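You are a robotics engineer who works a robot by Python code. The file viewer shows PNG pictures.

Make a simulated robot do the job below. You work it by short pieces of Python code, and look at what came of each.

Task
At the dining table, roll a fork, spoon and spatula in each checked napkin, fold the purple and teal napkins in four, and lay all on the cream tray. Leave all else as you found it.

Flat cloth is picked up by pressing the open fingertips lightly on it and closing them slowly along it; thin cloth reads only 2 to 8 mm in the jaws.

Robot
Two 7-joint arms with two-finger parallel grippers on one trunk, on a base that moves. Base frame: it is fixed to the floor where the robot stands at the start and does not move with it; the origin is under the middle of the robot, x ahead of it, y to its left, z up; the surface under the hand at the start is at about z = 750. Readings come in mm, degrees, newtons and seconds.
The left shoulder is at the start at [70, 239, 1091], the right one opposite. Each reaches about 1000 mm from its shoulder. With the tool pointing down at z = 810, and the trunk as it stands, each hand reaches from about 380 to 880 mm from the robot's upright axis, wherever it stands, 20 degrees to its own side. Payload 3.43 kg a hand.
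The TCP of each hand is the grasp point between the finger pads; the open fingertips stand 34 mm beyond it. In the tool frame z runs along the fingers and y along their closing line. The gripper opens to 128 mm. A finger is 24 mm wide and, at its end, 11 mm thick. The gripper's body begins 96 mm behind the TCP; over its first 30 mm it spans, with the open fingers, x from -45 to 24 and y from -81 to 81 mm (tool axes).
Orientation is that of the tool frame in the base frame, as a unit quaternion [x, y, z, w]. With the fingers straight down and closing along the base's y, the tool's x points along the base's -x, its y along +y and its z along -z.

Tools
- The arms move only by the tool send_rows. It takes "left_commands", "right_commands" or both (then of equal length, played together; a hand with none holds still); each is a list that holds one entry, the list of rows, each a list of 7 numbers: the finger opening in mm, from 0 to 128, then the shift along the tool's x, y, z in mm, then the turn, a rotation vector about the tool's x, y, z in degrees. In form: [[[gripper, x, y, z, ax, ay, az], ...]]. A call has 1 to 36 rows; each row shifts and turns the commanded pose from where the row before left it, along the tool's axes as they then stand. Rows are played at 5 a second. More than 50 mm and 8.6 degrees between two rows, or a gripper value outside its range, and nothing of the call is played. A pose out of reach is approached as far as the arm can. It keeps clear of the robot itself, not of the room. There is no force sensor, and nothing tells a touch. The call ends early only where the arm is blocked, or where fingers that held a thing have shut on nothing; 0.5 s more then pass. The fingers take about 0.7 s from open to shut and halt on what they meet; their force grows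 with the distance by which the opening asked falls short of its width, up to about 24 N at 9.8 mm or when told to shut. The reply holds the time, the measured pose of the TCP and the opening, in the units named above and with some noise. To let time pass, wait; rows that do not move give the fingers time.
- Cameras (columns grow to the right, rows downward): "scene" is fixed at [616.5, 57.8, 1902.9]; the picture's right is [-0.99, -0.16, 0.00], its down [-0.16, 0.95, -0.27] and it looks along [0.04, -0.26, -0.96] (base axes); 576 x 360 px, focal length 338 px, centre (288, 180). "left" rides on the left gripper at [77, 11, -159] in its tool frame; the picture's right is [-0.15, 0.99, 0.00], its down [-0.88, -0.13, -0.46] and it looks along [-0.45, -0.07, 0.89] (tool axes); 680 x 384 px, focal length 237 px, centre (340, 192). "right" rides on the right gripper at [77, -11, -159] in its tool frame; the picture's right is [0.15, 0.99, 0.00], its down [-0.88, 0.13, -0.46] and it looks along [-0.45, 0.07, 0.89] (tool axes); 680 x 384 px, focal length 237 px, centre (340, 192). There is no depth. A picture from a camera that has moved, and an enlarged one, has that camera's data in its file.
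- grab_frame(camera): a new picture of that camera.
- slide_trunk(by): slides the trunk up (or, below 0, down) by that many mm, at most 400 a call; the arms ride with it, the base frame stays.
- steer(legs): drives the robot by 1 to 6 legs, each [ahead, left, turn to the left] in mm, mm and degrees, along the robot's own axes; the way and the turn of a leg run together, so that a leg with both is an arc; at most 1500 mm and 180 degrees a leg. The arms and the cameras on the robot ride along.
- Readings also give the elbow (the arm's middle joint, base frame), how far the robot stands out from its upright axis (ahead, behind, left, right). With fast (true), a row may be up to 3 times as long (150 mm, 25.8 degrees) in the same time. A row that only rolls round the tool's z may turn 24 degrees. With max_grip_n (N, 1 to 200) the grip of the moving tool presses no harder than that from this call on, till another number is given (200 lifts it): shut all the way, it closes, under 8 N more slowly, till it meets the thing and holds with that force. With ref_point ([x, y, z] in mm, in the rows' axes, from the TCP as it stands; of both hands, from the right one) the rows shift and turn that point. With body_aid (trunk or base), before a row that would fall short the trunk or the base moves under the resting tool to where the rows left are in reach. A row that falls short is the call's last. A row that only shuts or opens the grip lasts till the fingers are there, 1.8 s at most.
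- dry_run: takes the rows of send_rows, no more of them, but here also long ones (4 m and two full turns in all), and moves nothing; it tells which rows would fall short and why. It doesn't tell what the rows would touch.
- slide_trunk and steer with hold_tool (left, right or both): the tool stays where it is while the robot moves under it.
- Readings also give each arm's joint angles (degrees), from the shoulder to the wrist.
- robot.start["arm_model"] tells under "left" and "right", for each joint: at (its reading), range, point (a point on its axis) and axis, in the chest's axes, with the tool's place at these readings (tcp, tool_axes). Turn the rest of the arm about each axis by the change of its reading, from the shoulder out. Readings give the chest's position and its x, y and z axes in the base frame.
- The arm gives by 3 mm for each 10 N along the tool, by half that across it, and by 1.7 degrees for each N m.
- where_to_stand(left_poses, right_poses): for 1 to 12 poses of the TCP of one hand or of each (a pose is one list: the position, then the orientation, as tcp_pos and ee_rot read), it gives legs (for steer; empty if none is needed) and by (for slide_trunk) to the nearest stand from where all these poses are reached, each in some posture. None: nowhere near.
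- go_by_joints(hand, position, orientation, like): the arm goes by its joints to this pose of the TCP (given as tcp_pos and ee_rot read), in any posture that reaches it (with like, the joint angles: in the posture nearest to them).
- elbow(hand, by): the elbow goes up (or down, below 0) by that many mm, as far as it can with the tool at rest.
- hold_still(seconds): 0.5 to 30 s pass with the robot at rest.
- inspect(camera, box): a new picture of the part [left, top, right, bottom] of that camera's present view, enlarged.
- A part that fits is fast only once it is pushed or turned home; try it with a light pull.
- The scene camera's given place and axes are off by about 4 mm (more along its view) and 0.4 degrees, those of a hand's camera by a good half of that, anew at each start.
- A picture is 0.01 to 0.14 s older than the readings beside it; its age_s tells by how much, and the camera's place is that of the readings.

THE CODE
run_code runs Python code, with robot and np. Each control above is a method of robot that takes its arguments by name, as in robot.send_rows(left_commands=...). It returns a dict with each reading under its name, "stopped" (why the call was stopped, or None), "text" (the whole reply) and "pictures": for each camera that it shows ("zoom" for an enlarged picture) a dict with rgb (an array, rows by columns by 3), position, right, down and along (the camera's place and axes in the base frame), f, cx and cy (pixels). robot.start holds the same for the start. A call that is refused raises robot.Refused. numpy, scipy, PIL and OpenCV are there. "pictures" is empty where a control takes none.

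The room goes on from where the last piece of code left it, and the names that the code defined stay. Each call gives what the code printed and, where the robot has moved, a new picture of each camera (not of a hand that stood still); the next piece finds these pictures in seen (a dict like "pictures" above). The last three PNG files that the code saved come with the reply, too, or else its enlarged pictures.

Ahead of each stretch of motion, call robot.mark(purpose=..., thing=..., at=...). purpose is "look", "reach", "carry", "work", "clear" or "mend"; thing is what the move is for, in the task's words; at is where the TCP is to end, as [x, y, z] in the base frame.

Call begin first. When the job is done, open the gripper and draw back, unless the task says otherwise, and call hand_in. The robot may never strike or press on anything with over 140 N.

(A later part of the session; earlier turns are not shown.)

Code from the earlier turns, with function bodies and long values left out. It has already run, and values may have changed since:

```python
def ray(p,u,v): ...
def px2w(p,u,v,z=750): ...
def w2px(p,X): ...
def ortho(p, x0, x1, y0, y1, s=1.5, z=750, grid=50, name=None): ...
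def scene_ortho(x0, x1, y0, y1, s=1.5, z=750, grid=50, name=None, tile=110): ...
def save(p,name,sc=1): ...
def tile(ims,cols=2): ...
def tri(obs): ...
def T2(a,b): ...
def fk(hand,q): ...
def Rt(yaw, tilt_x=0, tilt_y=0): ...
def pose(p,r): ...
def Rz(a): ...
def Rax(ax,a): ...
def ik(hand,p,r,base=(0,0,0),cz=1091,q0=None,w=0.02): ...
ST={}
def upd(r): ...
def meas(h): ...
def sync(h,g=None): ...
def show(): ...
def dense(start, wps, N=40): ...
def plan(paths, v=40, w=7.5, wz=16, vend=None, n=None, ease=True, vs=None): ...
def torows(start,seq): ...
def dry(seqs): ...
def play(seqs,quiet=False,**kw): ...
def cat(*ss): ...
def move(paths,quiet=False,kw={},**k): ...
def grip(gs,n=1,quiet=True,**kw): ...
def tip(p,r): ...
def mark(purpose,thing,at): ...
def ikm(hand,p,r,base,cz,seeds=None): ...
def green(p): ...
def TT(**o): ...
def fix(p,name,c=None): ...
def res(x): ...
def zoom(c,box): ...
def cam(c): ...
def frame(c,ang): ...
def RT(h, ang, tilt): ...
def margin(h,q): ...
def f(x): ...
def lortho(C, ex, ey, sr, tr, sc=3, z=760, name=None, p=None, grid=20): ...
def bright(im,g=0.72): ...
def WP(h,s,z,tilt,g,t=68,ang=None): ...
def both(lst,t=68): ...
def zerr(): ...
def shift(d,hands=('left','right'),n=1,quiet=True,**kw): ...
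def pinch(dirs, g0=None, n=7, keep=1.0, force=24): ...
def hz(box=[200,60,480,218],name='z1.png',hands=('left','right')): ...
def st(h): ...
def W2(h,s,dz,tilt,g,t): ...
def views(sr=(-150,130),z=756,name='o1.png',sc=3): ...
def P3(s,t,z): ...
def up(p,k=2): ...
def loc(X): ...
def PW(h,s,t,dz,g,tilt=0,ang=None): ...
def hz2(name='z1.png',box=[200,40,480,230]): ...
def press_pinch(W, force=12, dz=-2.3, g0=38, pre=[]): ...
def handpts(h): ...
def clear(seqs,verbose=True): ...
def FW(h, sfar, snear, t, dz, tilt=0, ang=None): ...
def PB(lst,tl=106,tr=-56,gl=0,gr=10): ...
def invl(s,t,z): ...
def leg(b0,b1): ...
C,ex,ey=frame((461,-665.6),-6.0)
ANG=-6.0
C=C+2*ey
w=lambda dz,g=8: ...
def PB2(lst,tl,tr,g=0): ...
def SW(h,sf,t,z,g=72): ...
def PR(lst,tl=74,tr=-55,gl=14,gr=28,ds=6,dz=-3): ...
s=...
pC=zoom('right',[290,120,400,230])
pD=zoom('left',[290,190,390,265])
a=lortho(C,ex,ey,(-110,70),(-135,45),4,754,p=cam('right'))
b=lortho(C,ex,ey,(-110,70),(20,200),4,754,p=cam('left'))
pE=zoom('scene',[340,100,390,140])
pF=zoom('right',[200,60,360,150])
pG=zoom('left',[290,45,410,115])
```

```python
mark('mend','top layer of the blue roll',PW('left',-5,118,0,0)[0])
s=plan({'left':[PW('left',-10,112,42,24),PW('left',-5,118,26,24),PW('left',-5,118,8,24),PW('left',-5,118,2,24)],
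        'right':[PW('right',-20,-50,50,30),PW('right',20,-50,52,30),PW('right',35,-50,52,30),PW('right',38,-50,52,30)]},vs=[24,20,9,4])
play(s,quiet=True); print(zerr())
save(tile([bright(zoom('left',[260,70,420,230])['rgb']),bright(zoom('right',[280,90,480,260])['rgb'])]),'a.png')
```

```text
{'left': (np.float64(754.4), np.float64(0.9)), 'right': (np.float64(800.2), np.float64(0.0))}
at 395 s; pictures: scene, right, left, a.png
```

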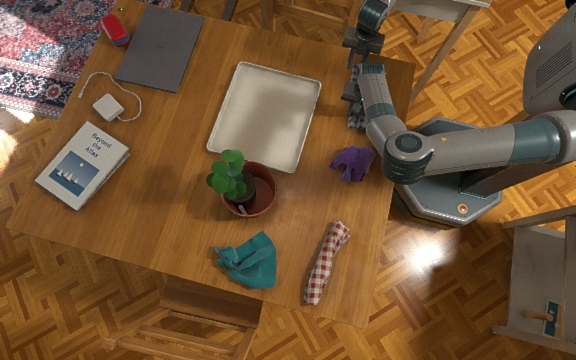

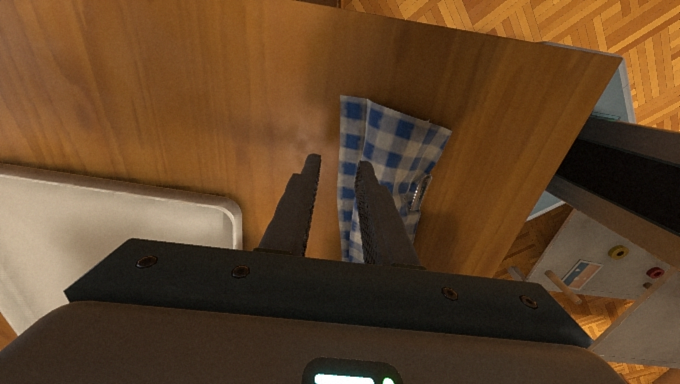

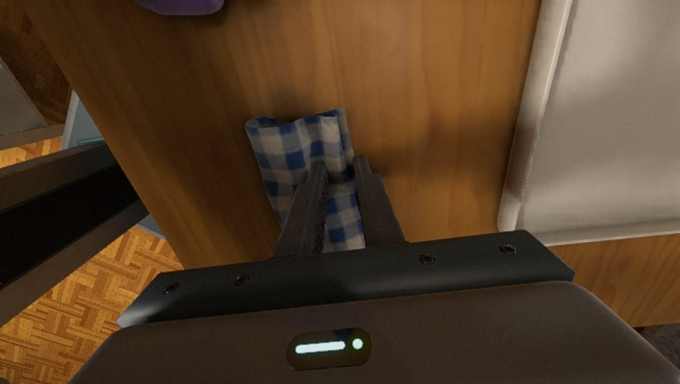

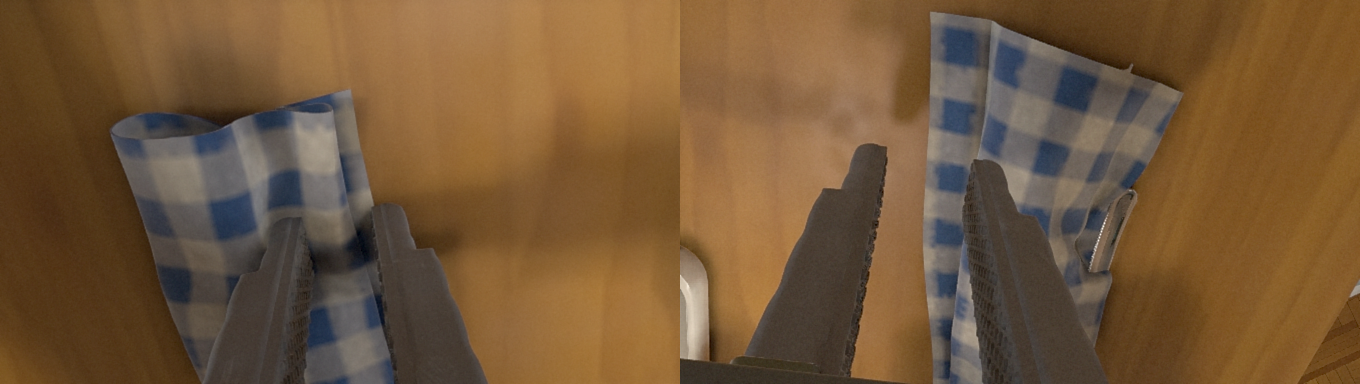

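```python
mark('mend','top layer of the blue roll',PW('left',-20,118,50,0)[0])
s=plan({'left':[PW('left',-7,118,2,0)]},n=6)
play(s,quiet=True,max_grip_n=12); grip({'left':0},n=2); print(ST['left_opening'])
move({'left':[PW('left',-7,118,15,0),PW('left',-18,118,48,0,8)]},vs=[8,14],quiet=True); print(ST['left_opening'])
save(tile([bright(zoom('left',[230,70,420,250])['rgb']),bright(zoom('right',[280,90,480,260])['rgb'])]),'a.png')
save(bright(zoom('scene',[320,50,420,140])['rgb']),'b.png')
```

```text
2.0
2.0
at 405 s; pictures: scene, left, a.png, b.png
```

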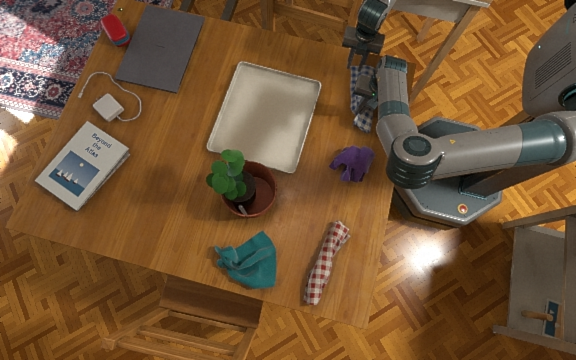

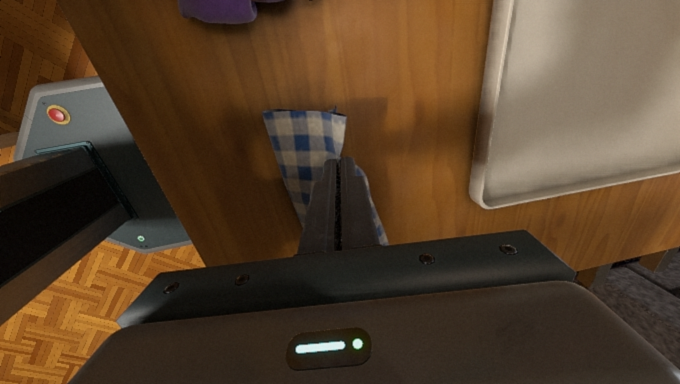

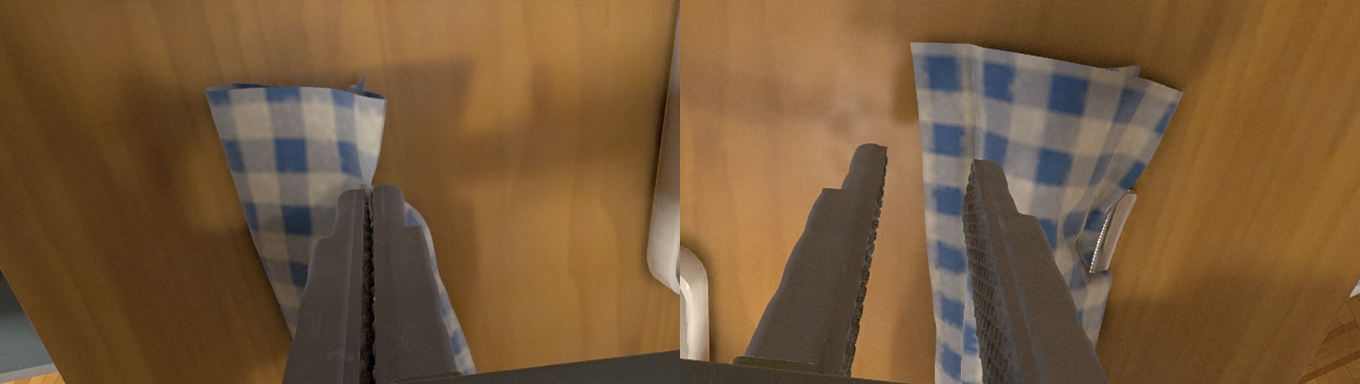

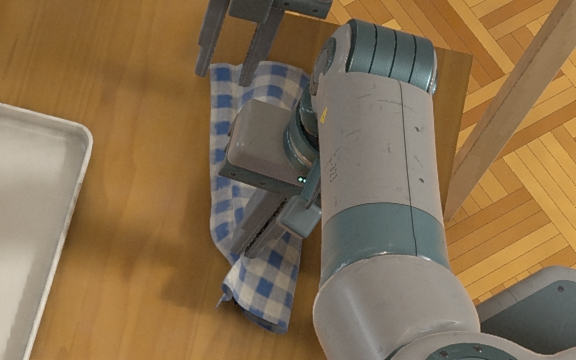

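```python
move({'left':[PW('left',-40,120,72,0,10)]},v=14,quiet=True); print(ST['left_opening'])
pR=zoom('right',[290,70,480,260]); pL=zoom('left',[230,70,420,260])
save(tile([bright(pL['rgb']),bright(pR['rgb'])]),'a.png')
pS=zoom('scene',[325,52,405,132]); save(bright(pS['rgb']),'b.png')
lortho(C,ex,ey,(-110,70),(-135,65),4,753,'o1.png',p=cam('right'))
```

```text
2.0
at 407 s; pictures: scene, left, a.png, b.png, o1.png
```

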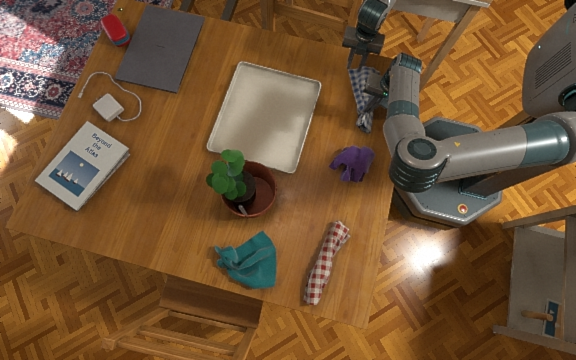

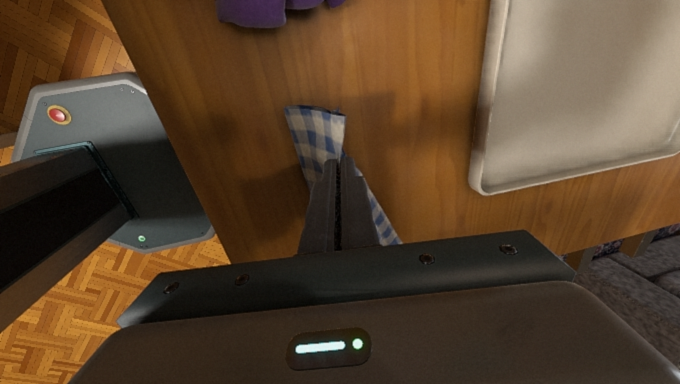

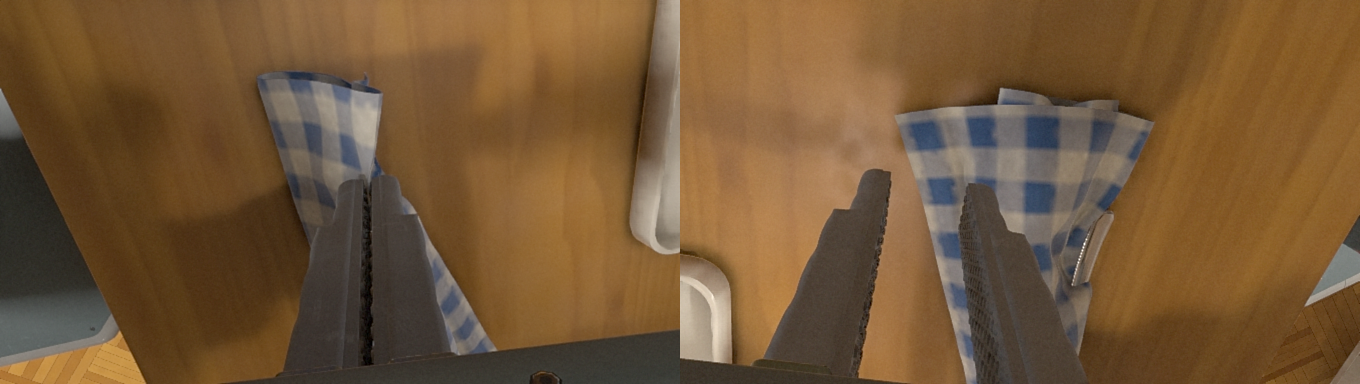

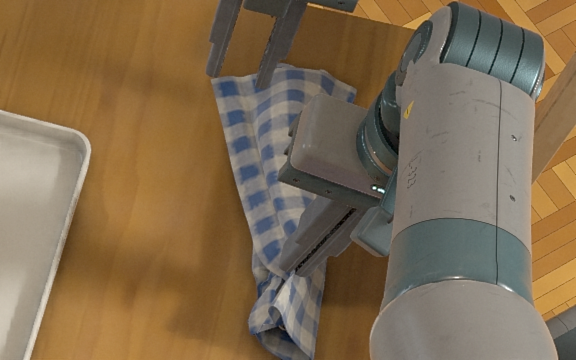

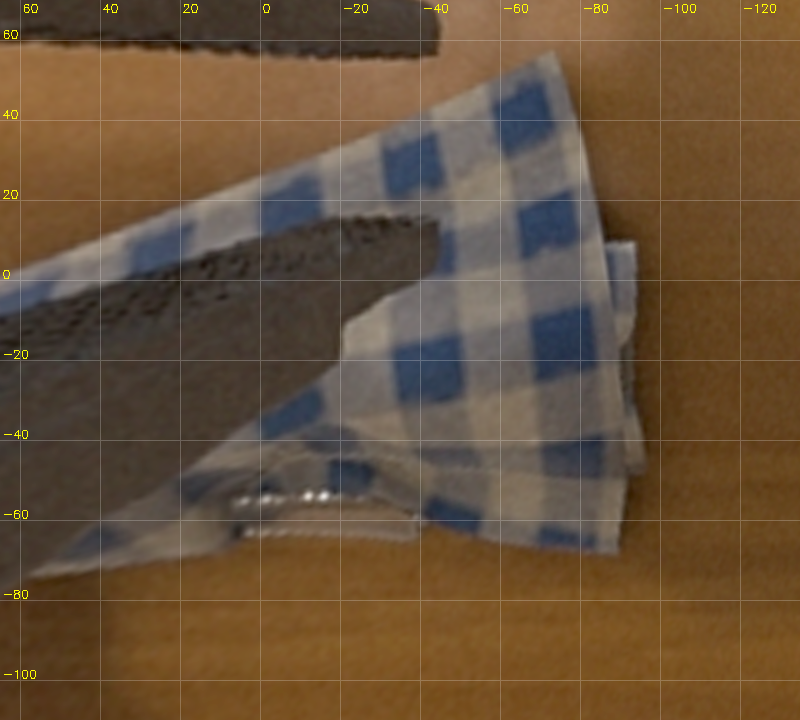

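```python
mark('mend','top layer of the blue roll',PW('right',27,-62,-2,0)[0])
press_pinch({'right':(27,-62,ANG+20)},12,-2.0,30)
save(bright(zoom('right',[260,70,460,240])['rgb']),'a.png')
```

```text
{'left': (np.float64(823.0), np.float64(0.0)), 'right': (np.float64(748.9), np.float64(2.7))} 2.0 2.0
at 412 s; pictures: scene, right, a.png
```

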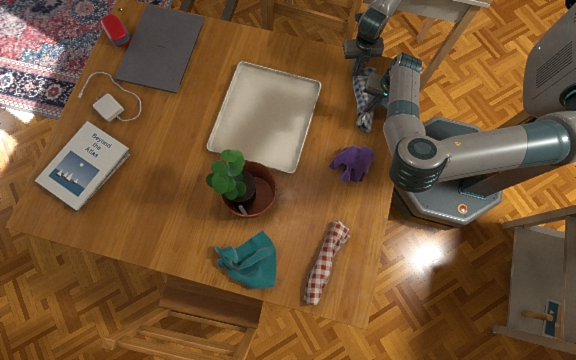

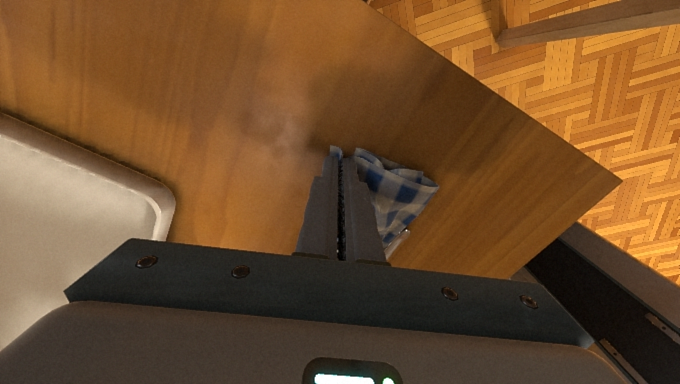

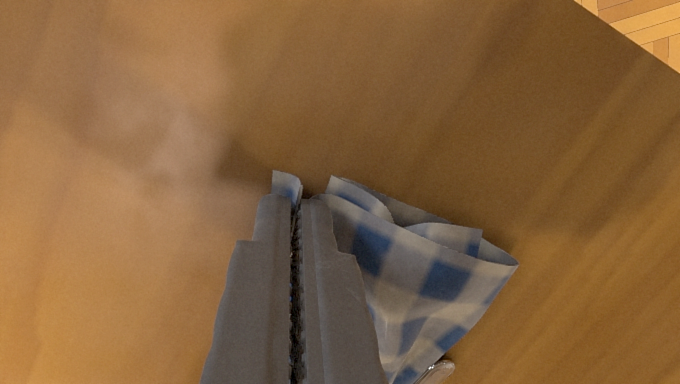

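```python
P={'left':[PW('left',-52,120,76,0,10),PW('left',-80,121,74,0,10),PW('left',-125,121,52,0,12),PW('left',-150,121,14,0,12)],
   'right':[PW('right',8,-64,42,0,3,ANG+14),PW('right',-62,-68,82,0,8,ANG+5),PW('right',-128,-70,58,0,12),PW('right',-156,-70,14,0,12)]}
s=plan(P,vs=[18,26,26,18]); print(len(s['left']),dry(s)['text']); clear(s)
mark('mend','top layer of the blue roll',P['right'][-1][0])
play(s,quiet=True); print(ST['left_opening'],ST['right_opening'])
a=lortho(C,ex,ey,(-190,60),(-135,45),4,754,p=cam('right')); b=lortho(C,ex,ey,(-190,60),(20,200),4,754,p=cam('left')); save(tile([b,a]),'o1.png')
```

```text
DRY: every row is in reach
13 every row is in reach
{'left': {'pot': 355, 'leaves': 373, 'body_z': 125}, 'right': {'pot': 460, 'leaves': 477, 'body_z': 122}}
2.0 2.0
at 415 s; pictures: scene, right, left, o1.png
```

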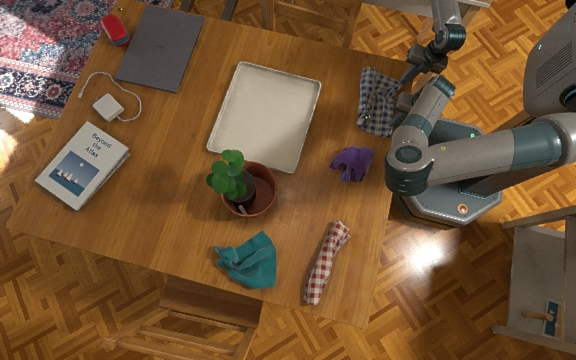

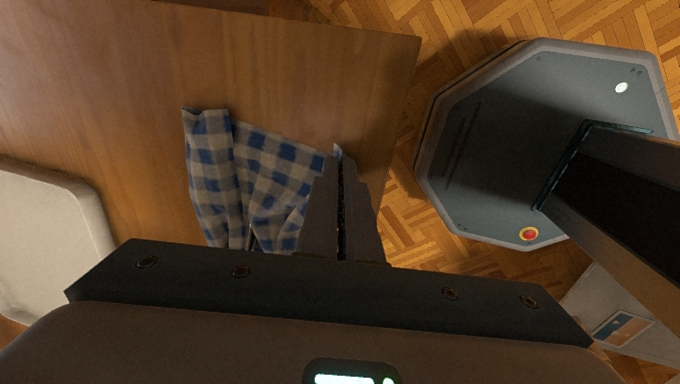

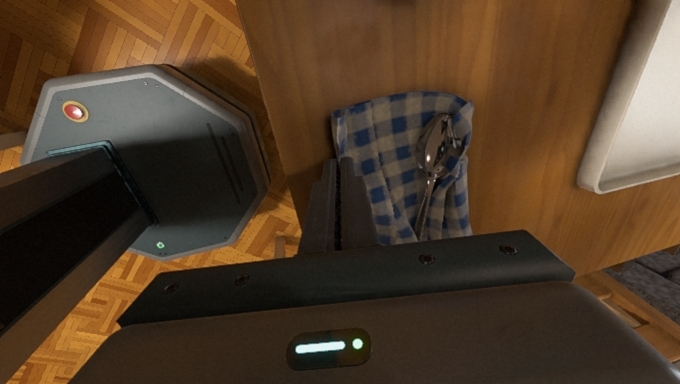

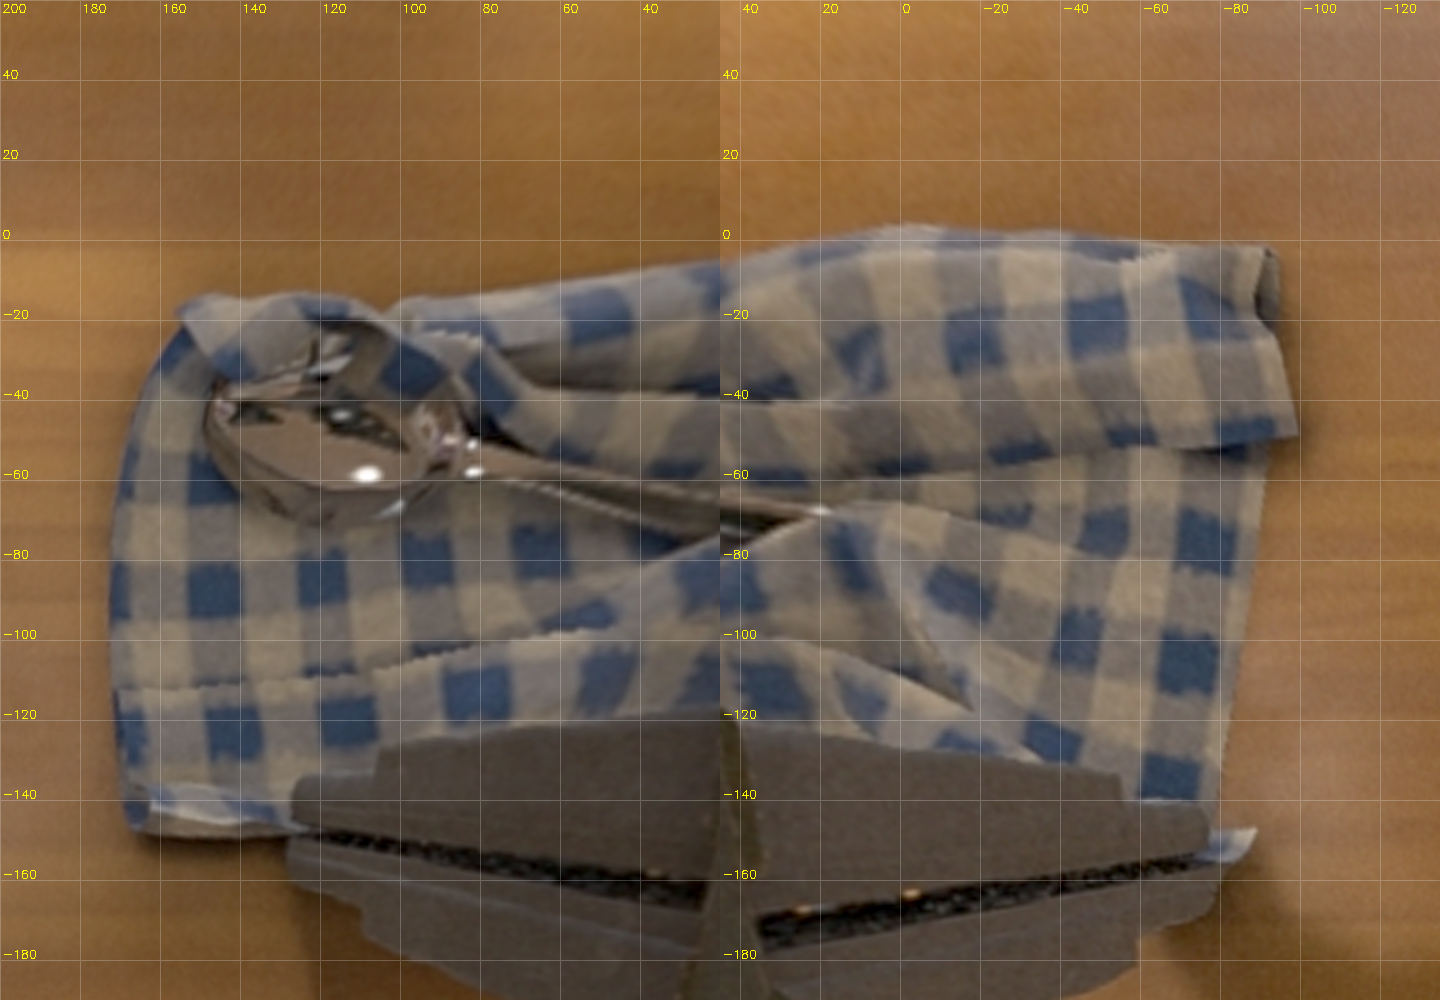

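```python
pL=zoom('left',[400,85,500,185]); save(bright(pL['rgb']),'a.png')
pS=zoom('scene',[345,62,415,140]); save(bright(pS['rgb']),'b.png')
pS2=zoom('scene',[352,100,400,136]); save(bright(pS2['rgb']),'c.png')
```

```text
at 415 s; pictures: a.png, b.png, c.png
```

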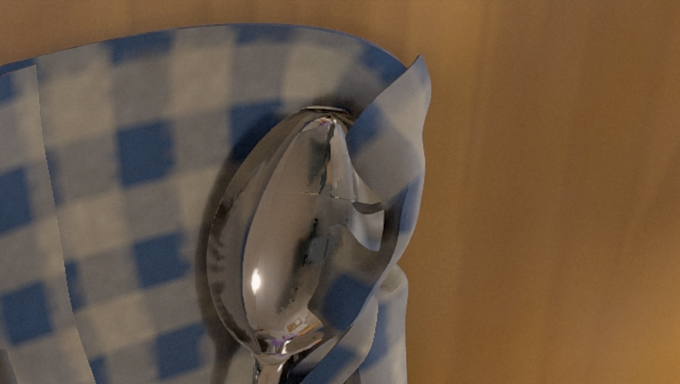

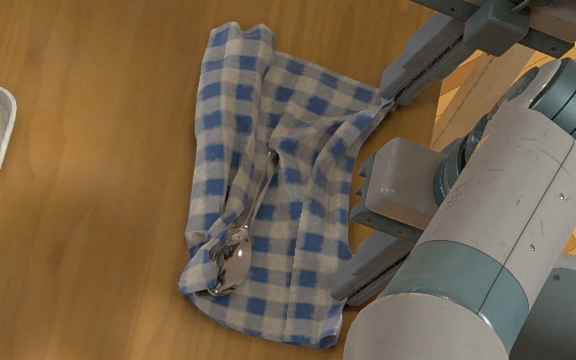

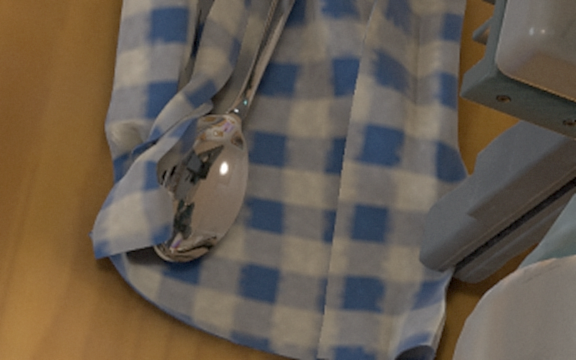

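```python
X,e=tri([(pL,270,366),(pS2,238,113)]); print(loc(X).round(1),e)
X,e=tri([(pL,325,108),(pS2,180,262)]); print(loc(X).round(1),e)
pL2=zoom('left',[385,160,465,245]); pR2=zoom('right',[215,190,300,262]); pS3=zoom('scene',[358,82,400,118])
save(tile([bright(pL2['rgb']),bright(pR2['rgb'])]),'a.png'); save(bright(pS3['rgb']),'b.png')
lortho(C,ex,ey,(-160,20),(-110,190),4,760,'o1.png')
```

```text
[-64.9  92.7  21.9] [0.4 0.4]
[-55.7 155.2  23.3] [2. 2.]
at 415 s; pictures: a.png, b.png, o1.png
```

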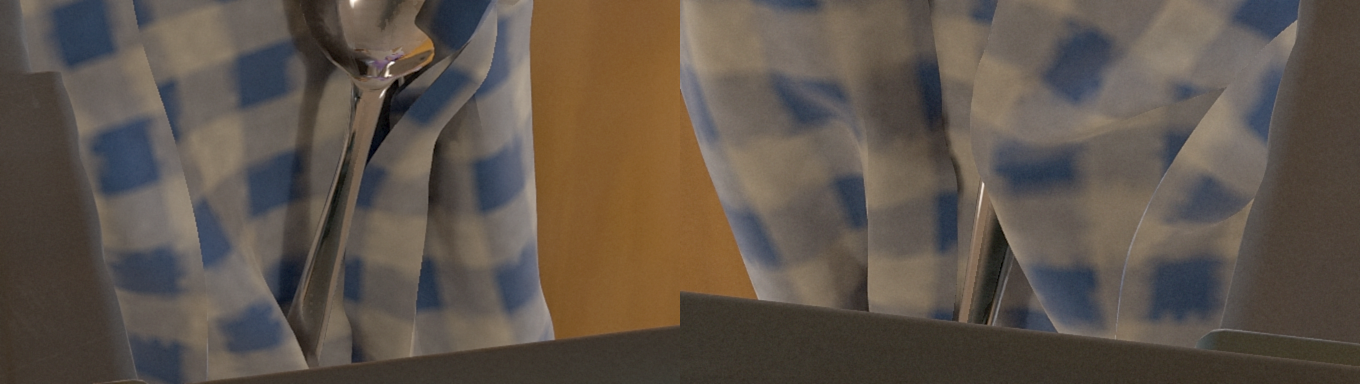

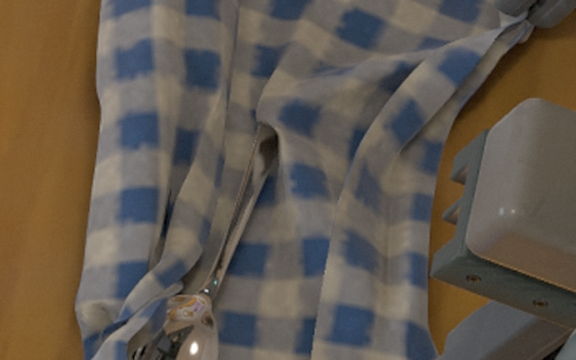

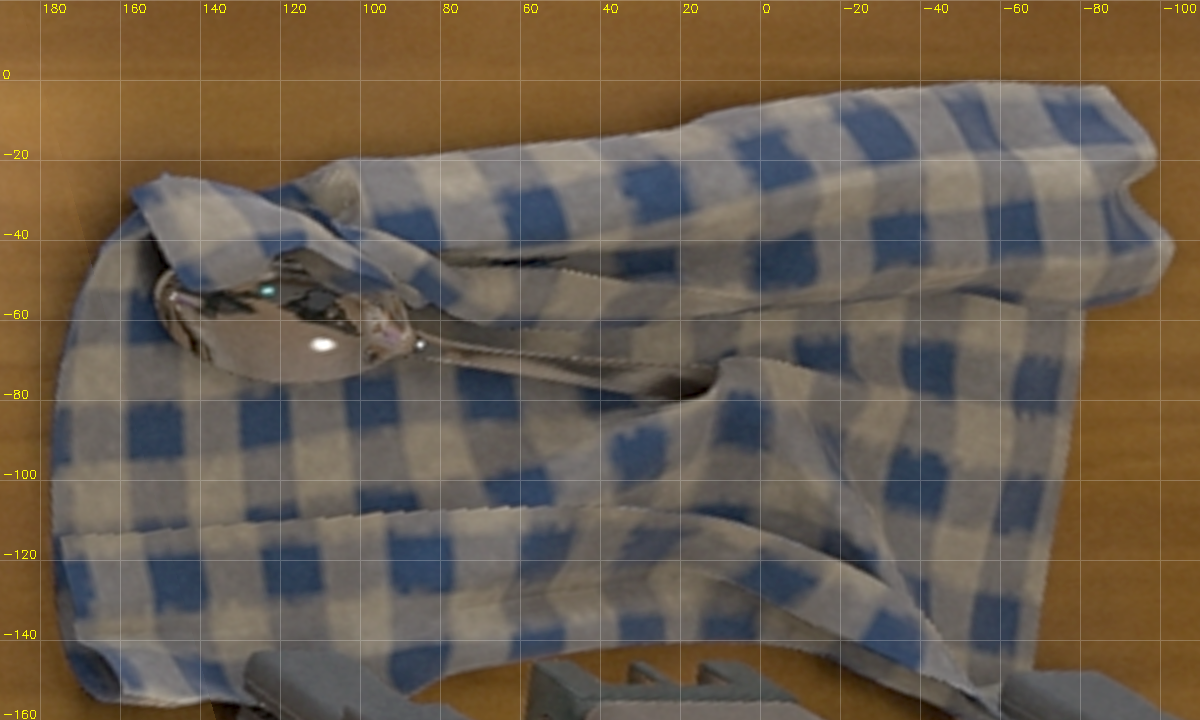

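```python
A=ANG-8
mark('mend','spoon',PW('left',-68.3,72,12,16,0,A)[0])
s=plan({'left':[PW('left',-150,121,10,0,12),PW('left',-150,121,12,26,12),PW('left',-143,118,42,26,8),PW('left',-85,80,52,17,0,A),PW('left',-68.3,72,36,17,0,A)]},vs=[5,1,14,28,14],n=None)
print(len(s['left']),[round(x[2]) for x in s['left']])
```

```text
11 [0, 12, 22, 26, 26, 25, 22, 19, 17, 17, 17]
at 415 s; pictures: none, as the robot has not moved
```

```python
play(s,quiet=True)
pL3=zoom('left',[290,90,410,230]); save(bright(pL3['rgb']),'a.png')
lortho(C,ex,ey,(-170,20),(0,190),5,768,'o1.png',p=cam('left'),grid=10)
```

```text
at 418 s; pictures: scene, left, a.png, o1.png
```

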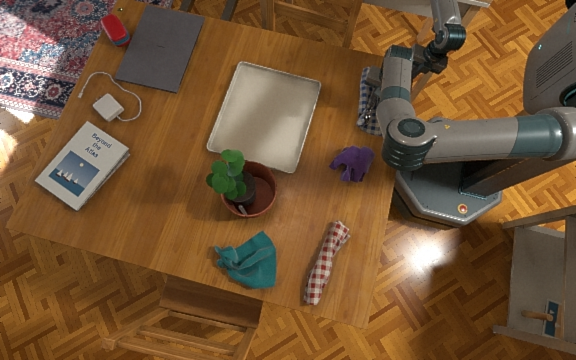

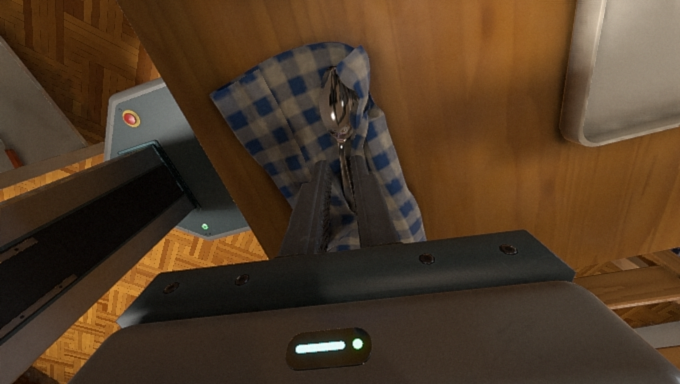

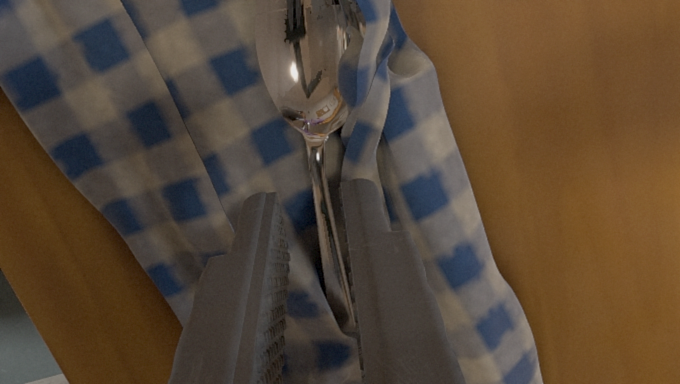

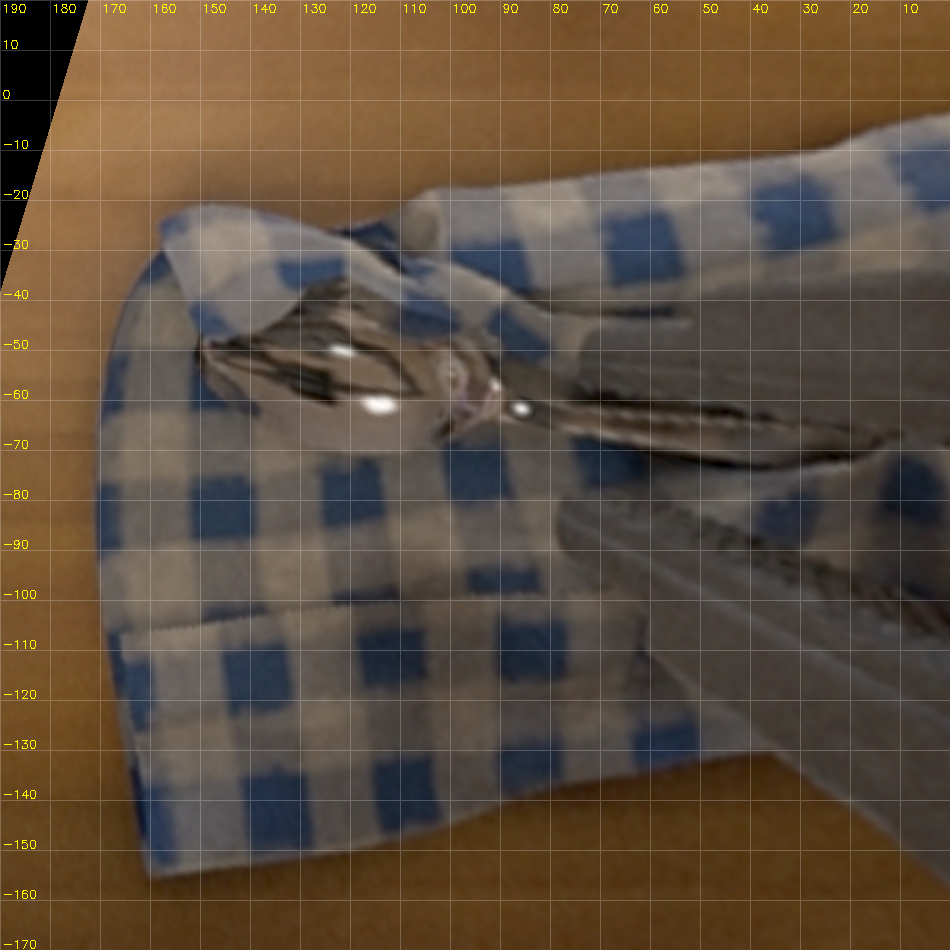

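```python
move({'left':[PW('left',-65.5,72,20,17,0,A),PW('left',-65.5,72,10.5,17,0,A)]},vs=[10,5],quiet=True); z=zerr(); print(z)
if z['left'][1]<3:
    grip({'left':0},n=5,max_grip_n=12); print(ST['left_opening'],ST['right_opening'])
pL3=zoom('left',[290,90,410,230]); save(bright(pL3['rgb']),'a.png')
```

```text
{'left': (np.float64(762.7), np.float64(0.7)), 'right': (np.float64(761.5), np.float64(0.0))}
5.6 2.0
at 421 s; pictures: scene, left, a.png
```

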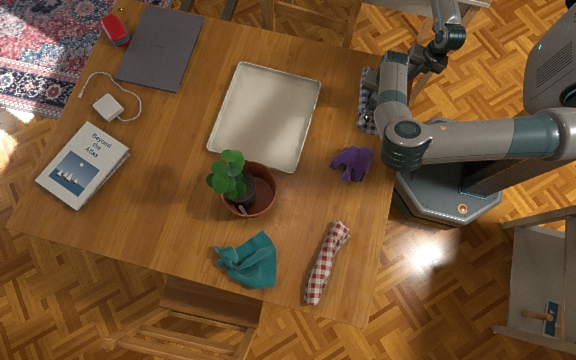

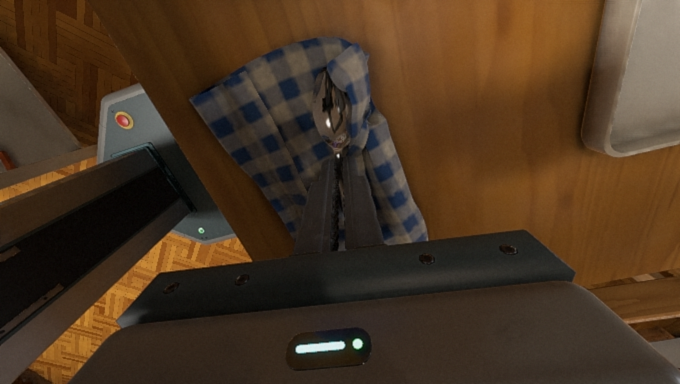

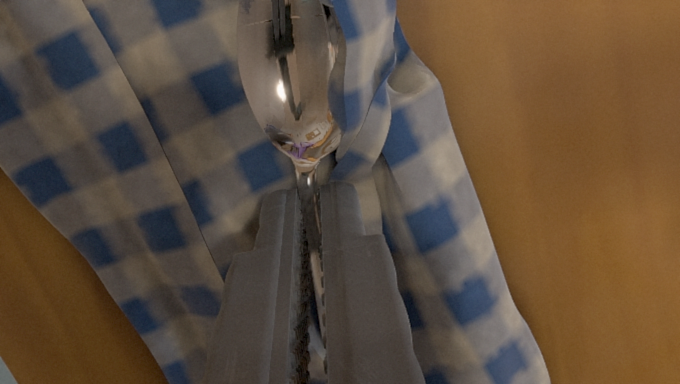

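```python
mark('mend','spoon',PW('left',-64,112,24,0,0,A)[0])
move({'left':[PW('left',-66,76,16,0,0,A),PW('left',-64,112,24,0,0,A)]},vs=[4,8],quiet=True); print(ST['left_opening'],ST['right_opening'])
save(tile([bright(zoom('left',[200,20,480,250])['rgb']),bright(zoom('right',[170,90,370,270])['rgb'])]),'a.png')
```

```text
5.9 2.0
at 423 s; pictures: scene, left, a.png
```

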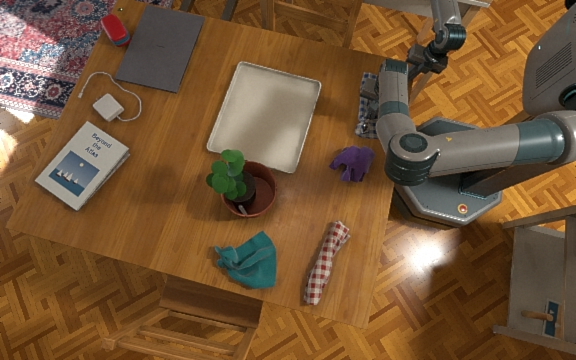

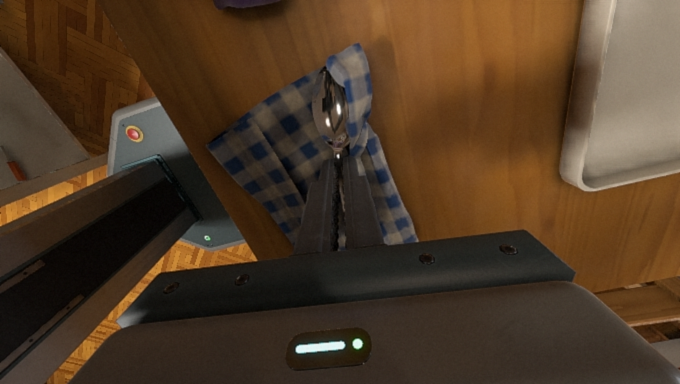

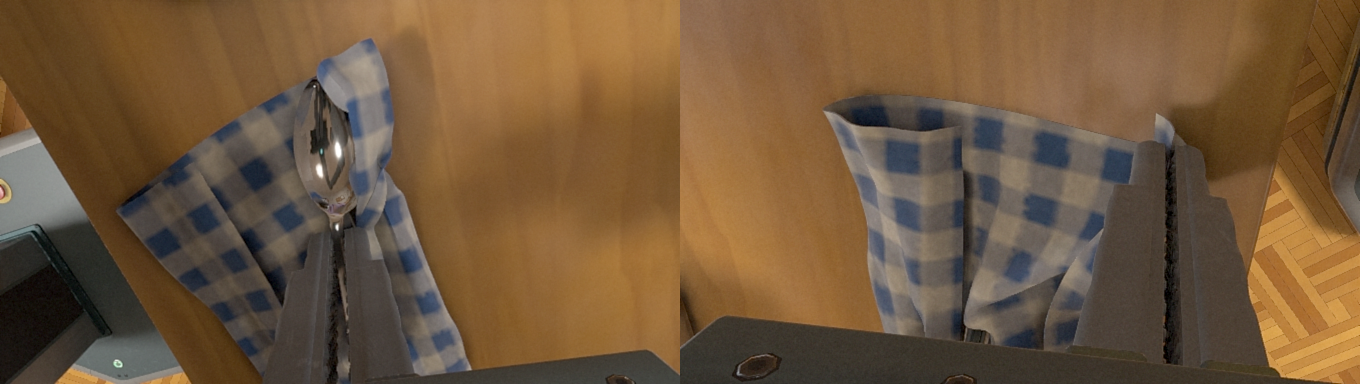

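```python
save(bright(zoom('left',[300,35,390,165])['rgb']),'a.png')
save(bright(zoom('scene',[345,100,400,145])['rgb']),'b.png')
lortho(C,ex,ey,(-170,20),(-100,220),4,760,'o1.png')
```

```text
at 423 s; pictures: a.png, b.png, o1.png
```

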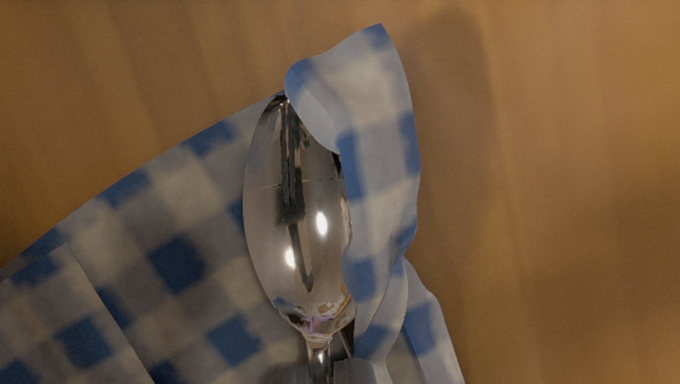

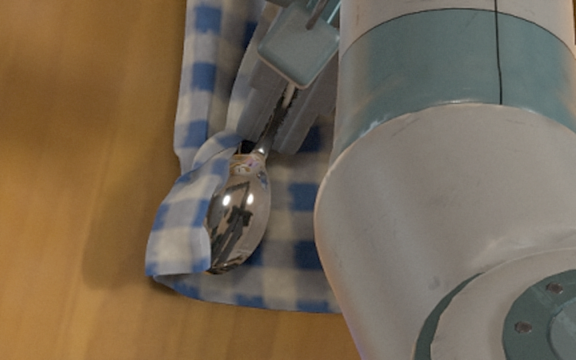

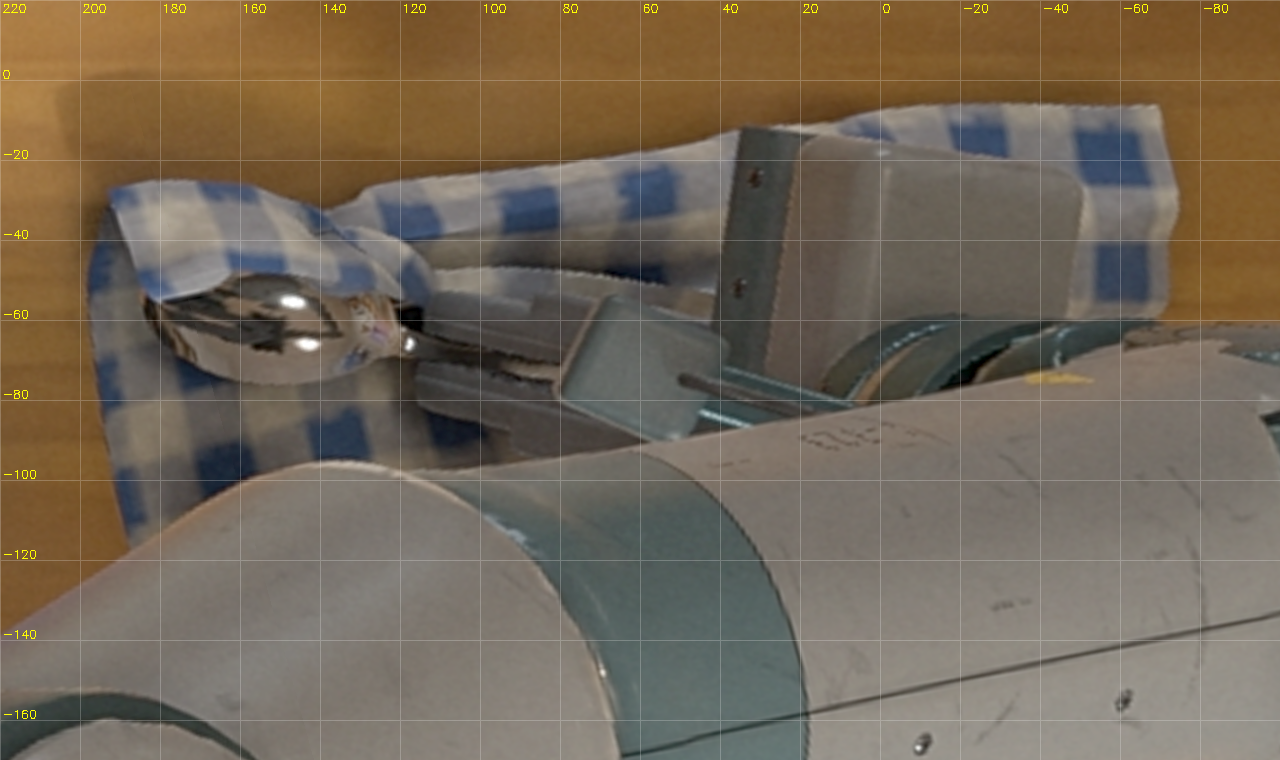

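```python
mark('mend','blue checked napkin',PW('right',-62,-56,-2,0)[0])
s=plan({'right':[PW('right',-156,-70,10,0,12),PW('right',-156,-70,12,26,12),PW('right',-148,-68,42,26,8),PW('right',-80,-60,48,34,0),PW('right',-64,-56,30,34,0)]},vs=[5,1,14,28,14])
play(s,quiet=True)
lortho(C,ex,ey,(-170,20),(-110,70),5,754,'o1.png',p=cam('right'),grid=10)
save(bright(zoom('right',[240,90,440,260])['rgb']),'a.png')
```

```text
at 426 s; pictures: scene, right, o1.png, a.png
```

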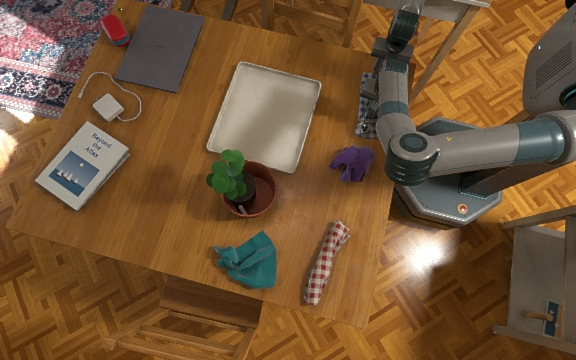

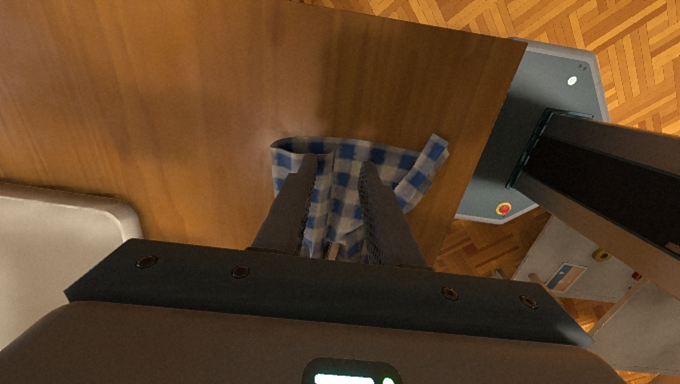

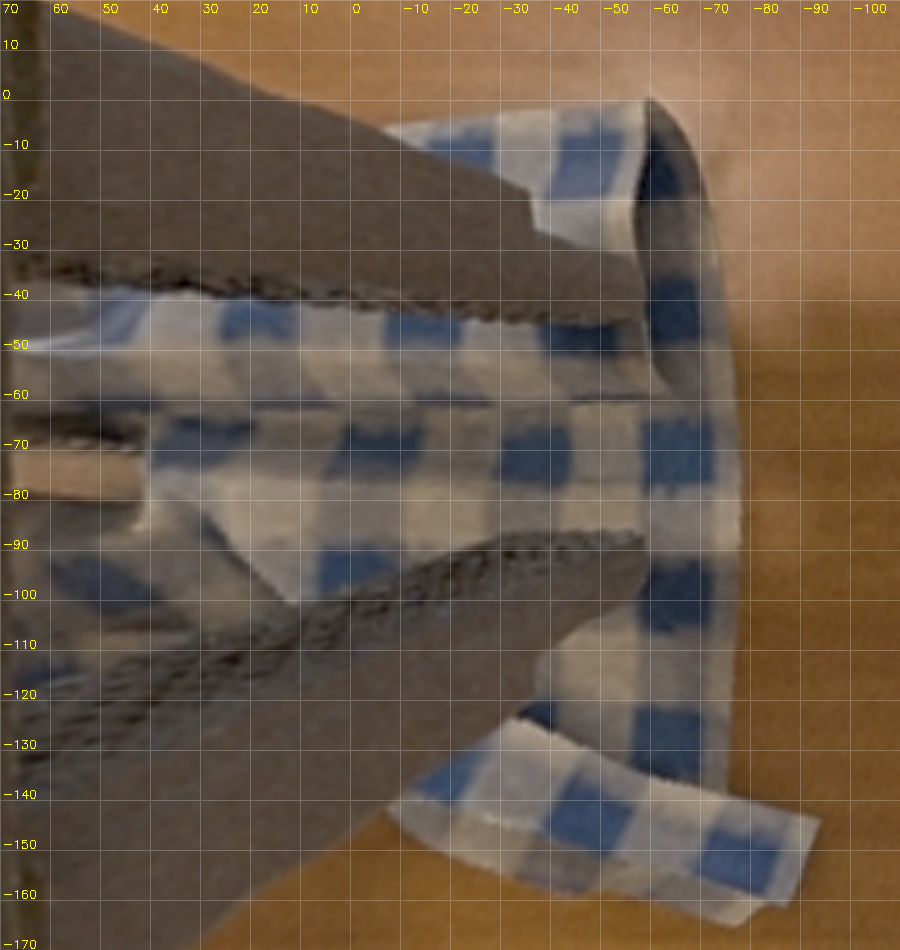

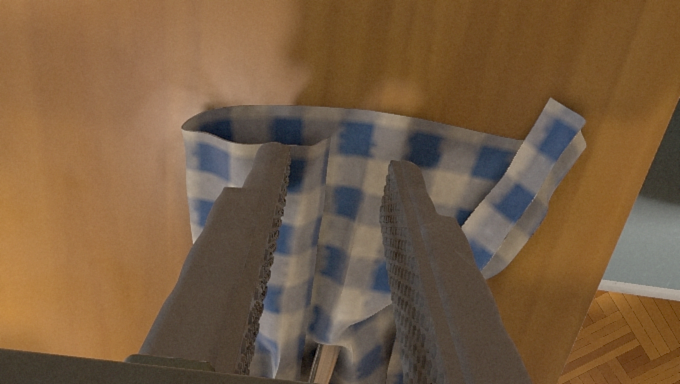

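```python
move({'right':[PW('right',-68,-54,10,22),PW('right',-68,-54,2,22),PW('right',-68,-54,-2.2,22)]},vs=[16,7,4],quiet=True); z=zerr(); print(z)
if z['right'][1]<5:
    move({'right':[PW('right',-70,-105,-2.2,22)],'left':[PW('left',-68,112,30,0,0,A)]},v=8,quiet=True); print(zerr(),ST['left_opening'])
save(tile([bright(zoom('left',[200,20,480,250])['rgb']),bright(zoom('right',[220,100,440,270])['rgb'])]),'a.png')
```

```text
{'left': (np.float64(775.8), np.float64(0.3)), 'right': (np.float64(748.7), np.float64(2.7))}
{'left': (np.float64(782.0), np.float64(0.5)), 'right': (np.float64(748.6), np.float64(2.6))} 5.9
at 429 s; pictures: scene, right, left, a.png
```

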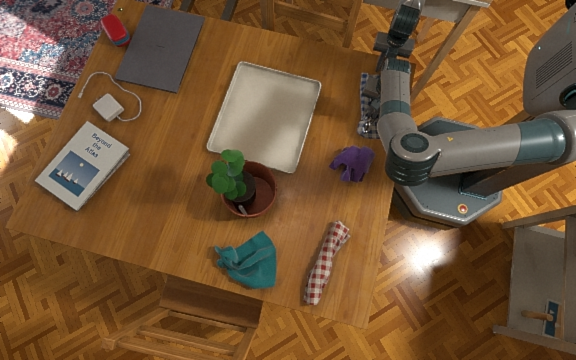

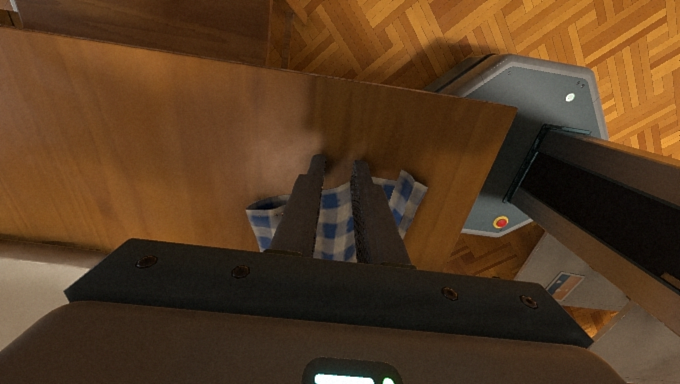

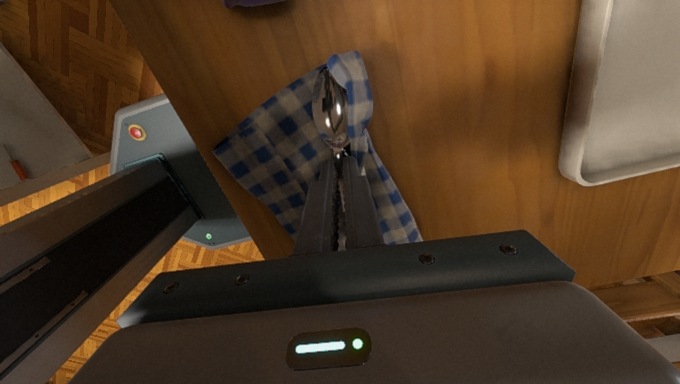

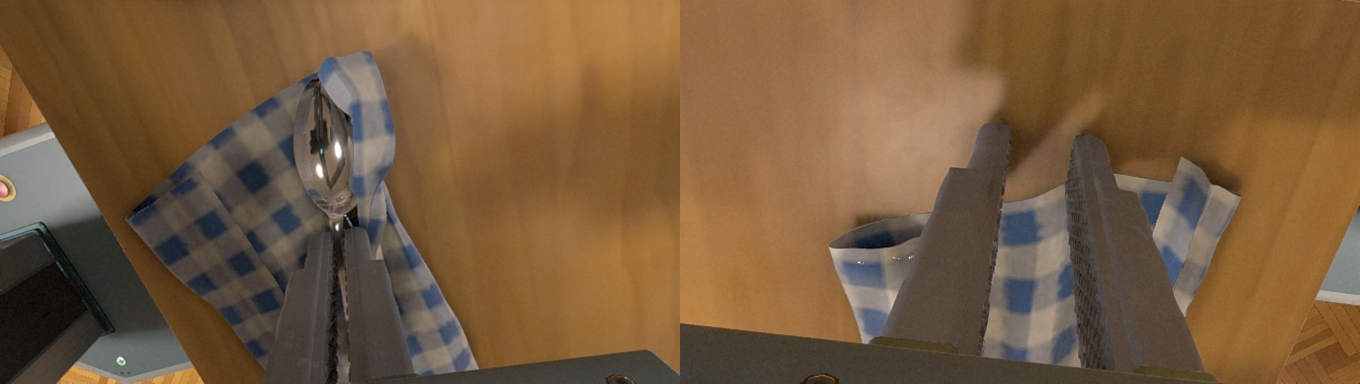

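```python
save(bright(zoom('left',[315,125,385,195])['rgb']),'a.png')
save(bright(zoom('right',[235,185,315,245])['rgb']),'b.png')
save(bright(zoom('scene',[350,95,395,140])['rgb']),'c.png')
```

```text
at 429 s; pictures: a.png, b.png, c.png
```

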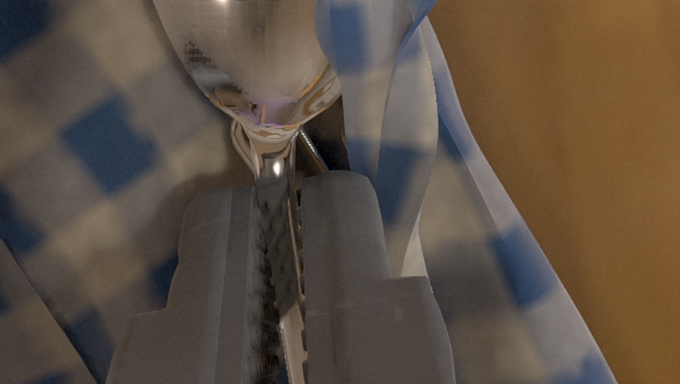

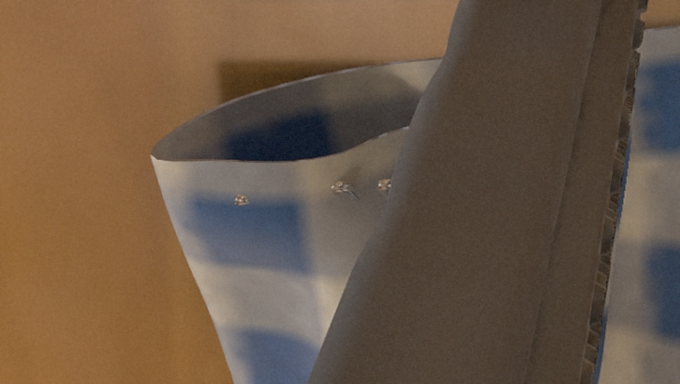

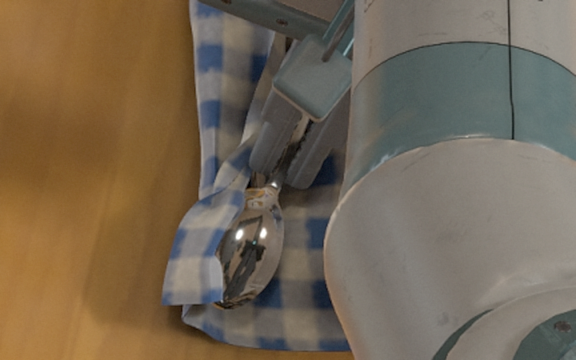

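```python
im=lortho(C,ex,ey,(-170,20),(-130,30),4,752,'o1.png',p=cam('right'),grid=10)
mark('mend','blue checked napkin',PW('right',-82,-60,-2,0)[0])
move({'right':[PW('right',-71,-104,8,26),PW('right',-80,-66,18,36)]},vs=[8,18],quiet=True)
press_pinch({'right':(-82,-60,ANG)},20,-2.3,36)
save(bright(zoom('right',[220,100,440,270])['rgb']),'a.png')
```

```text
{'left': (np.float64(781.9), np.float64(0.4)), 'right': (np.float64(748.8), np.float64(2.9))} 5.9 2.0
at 435 s; pictures: scene, right, o1.png, a.png
```

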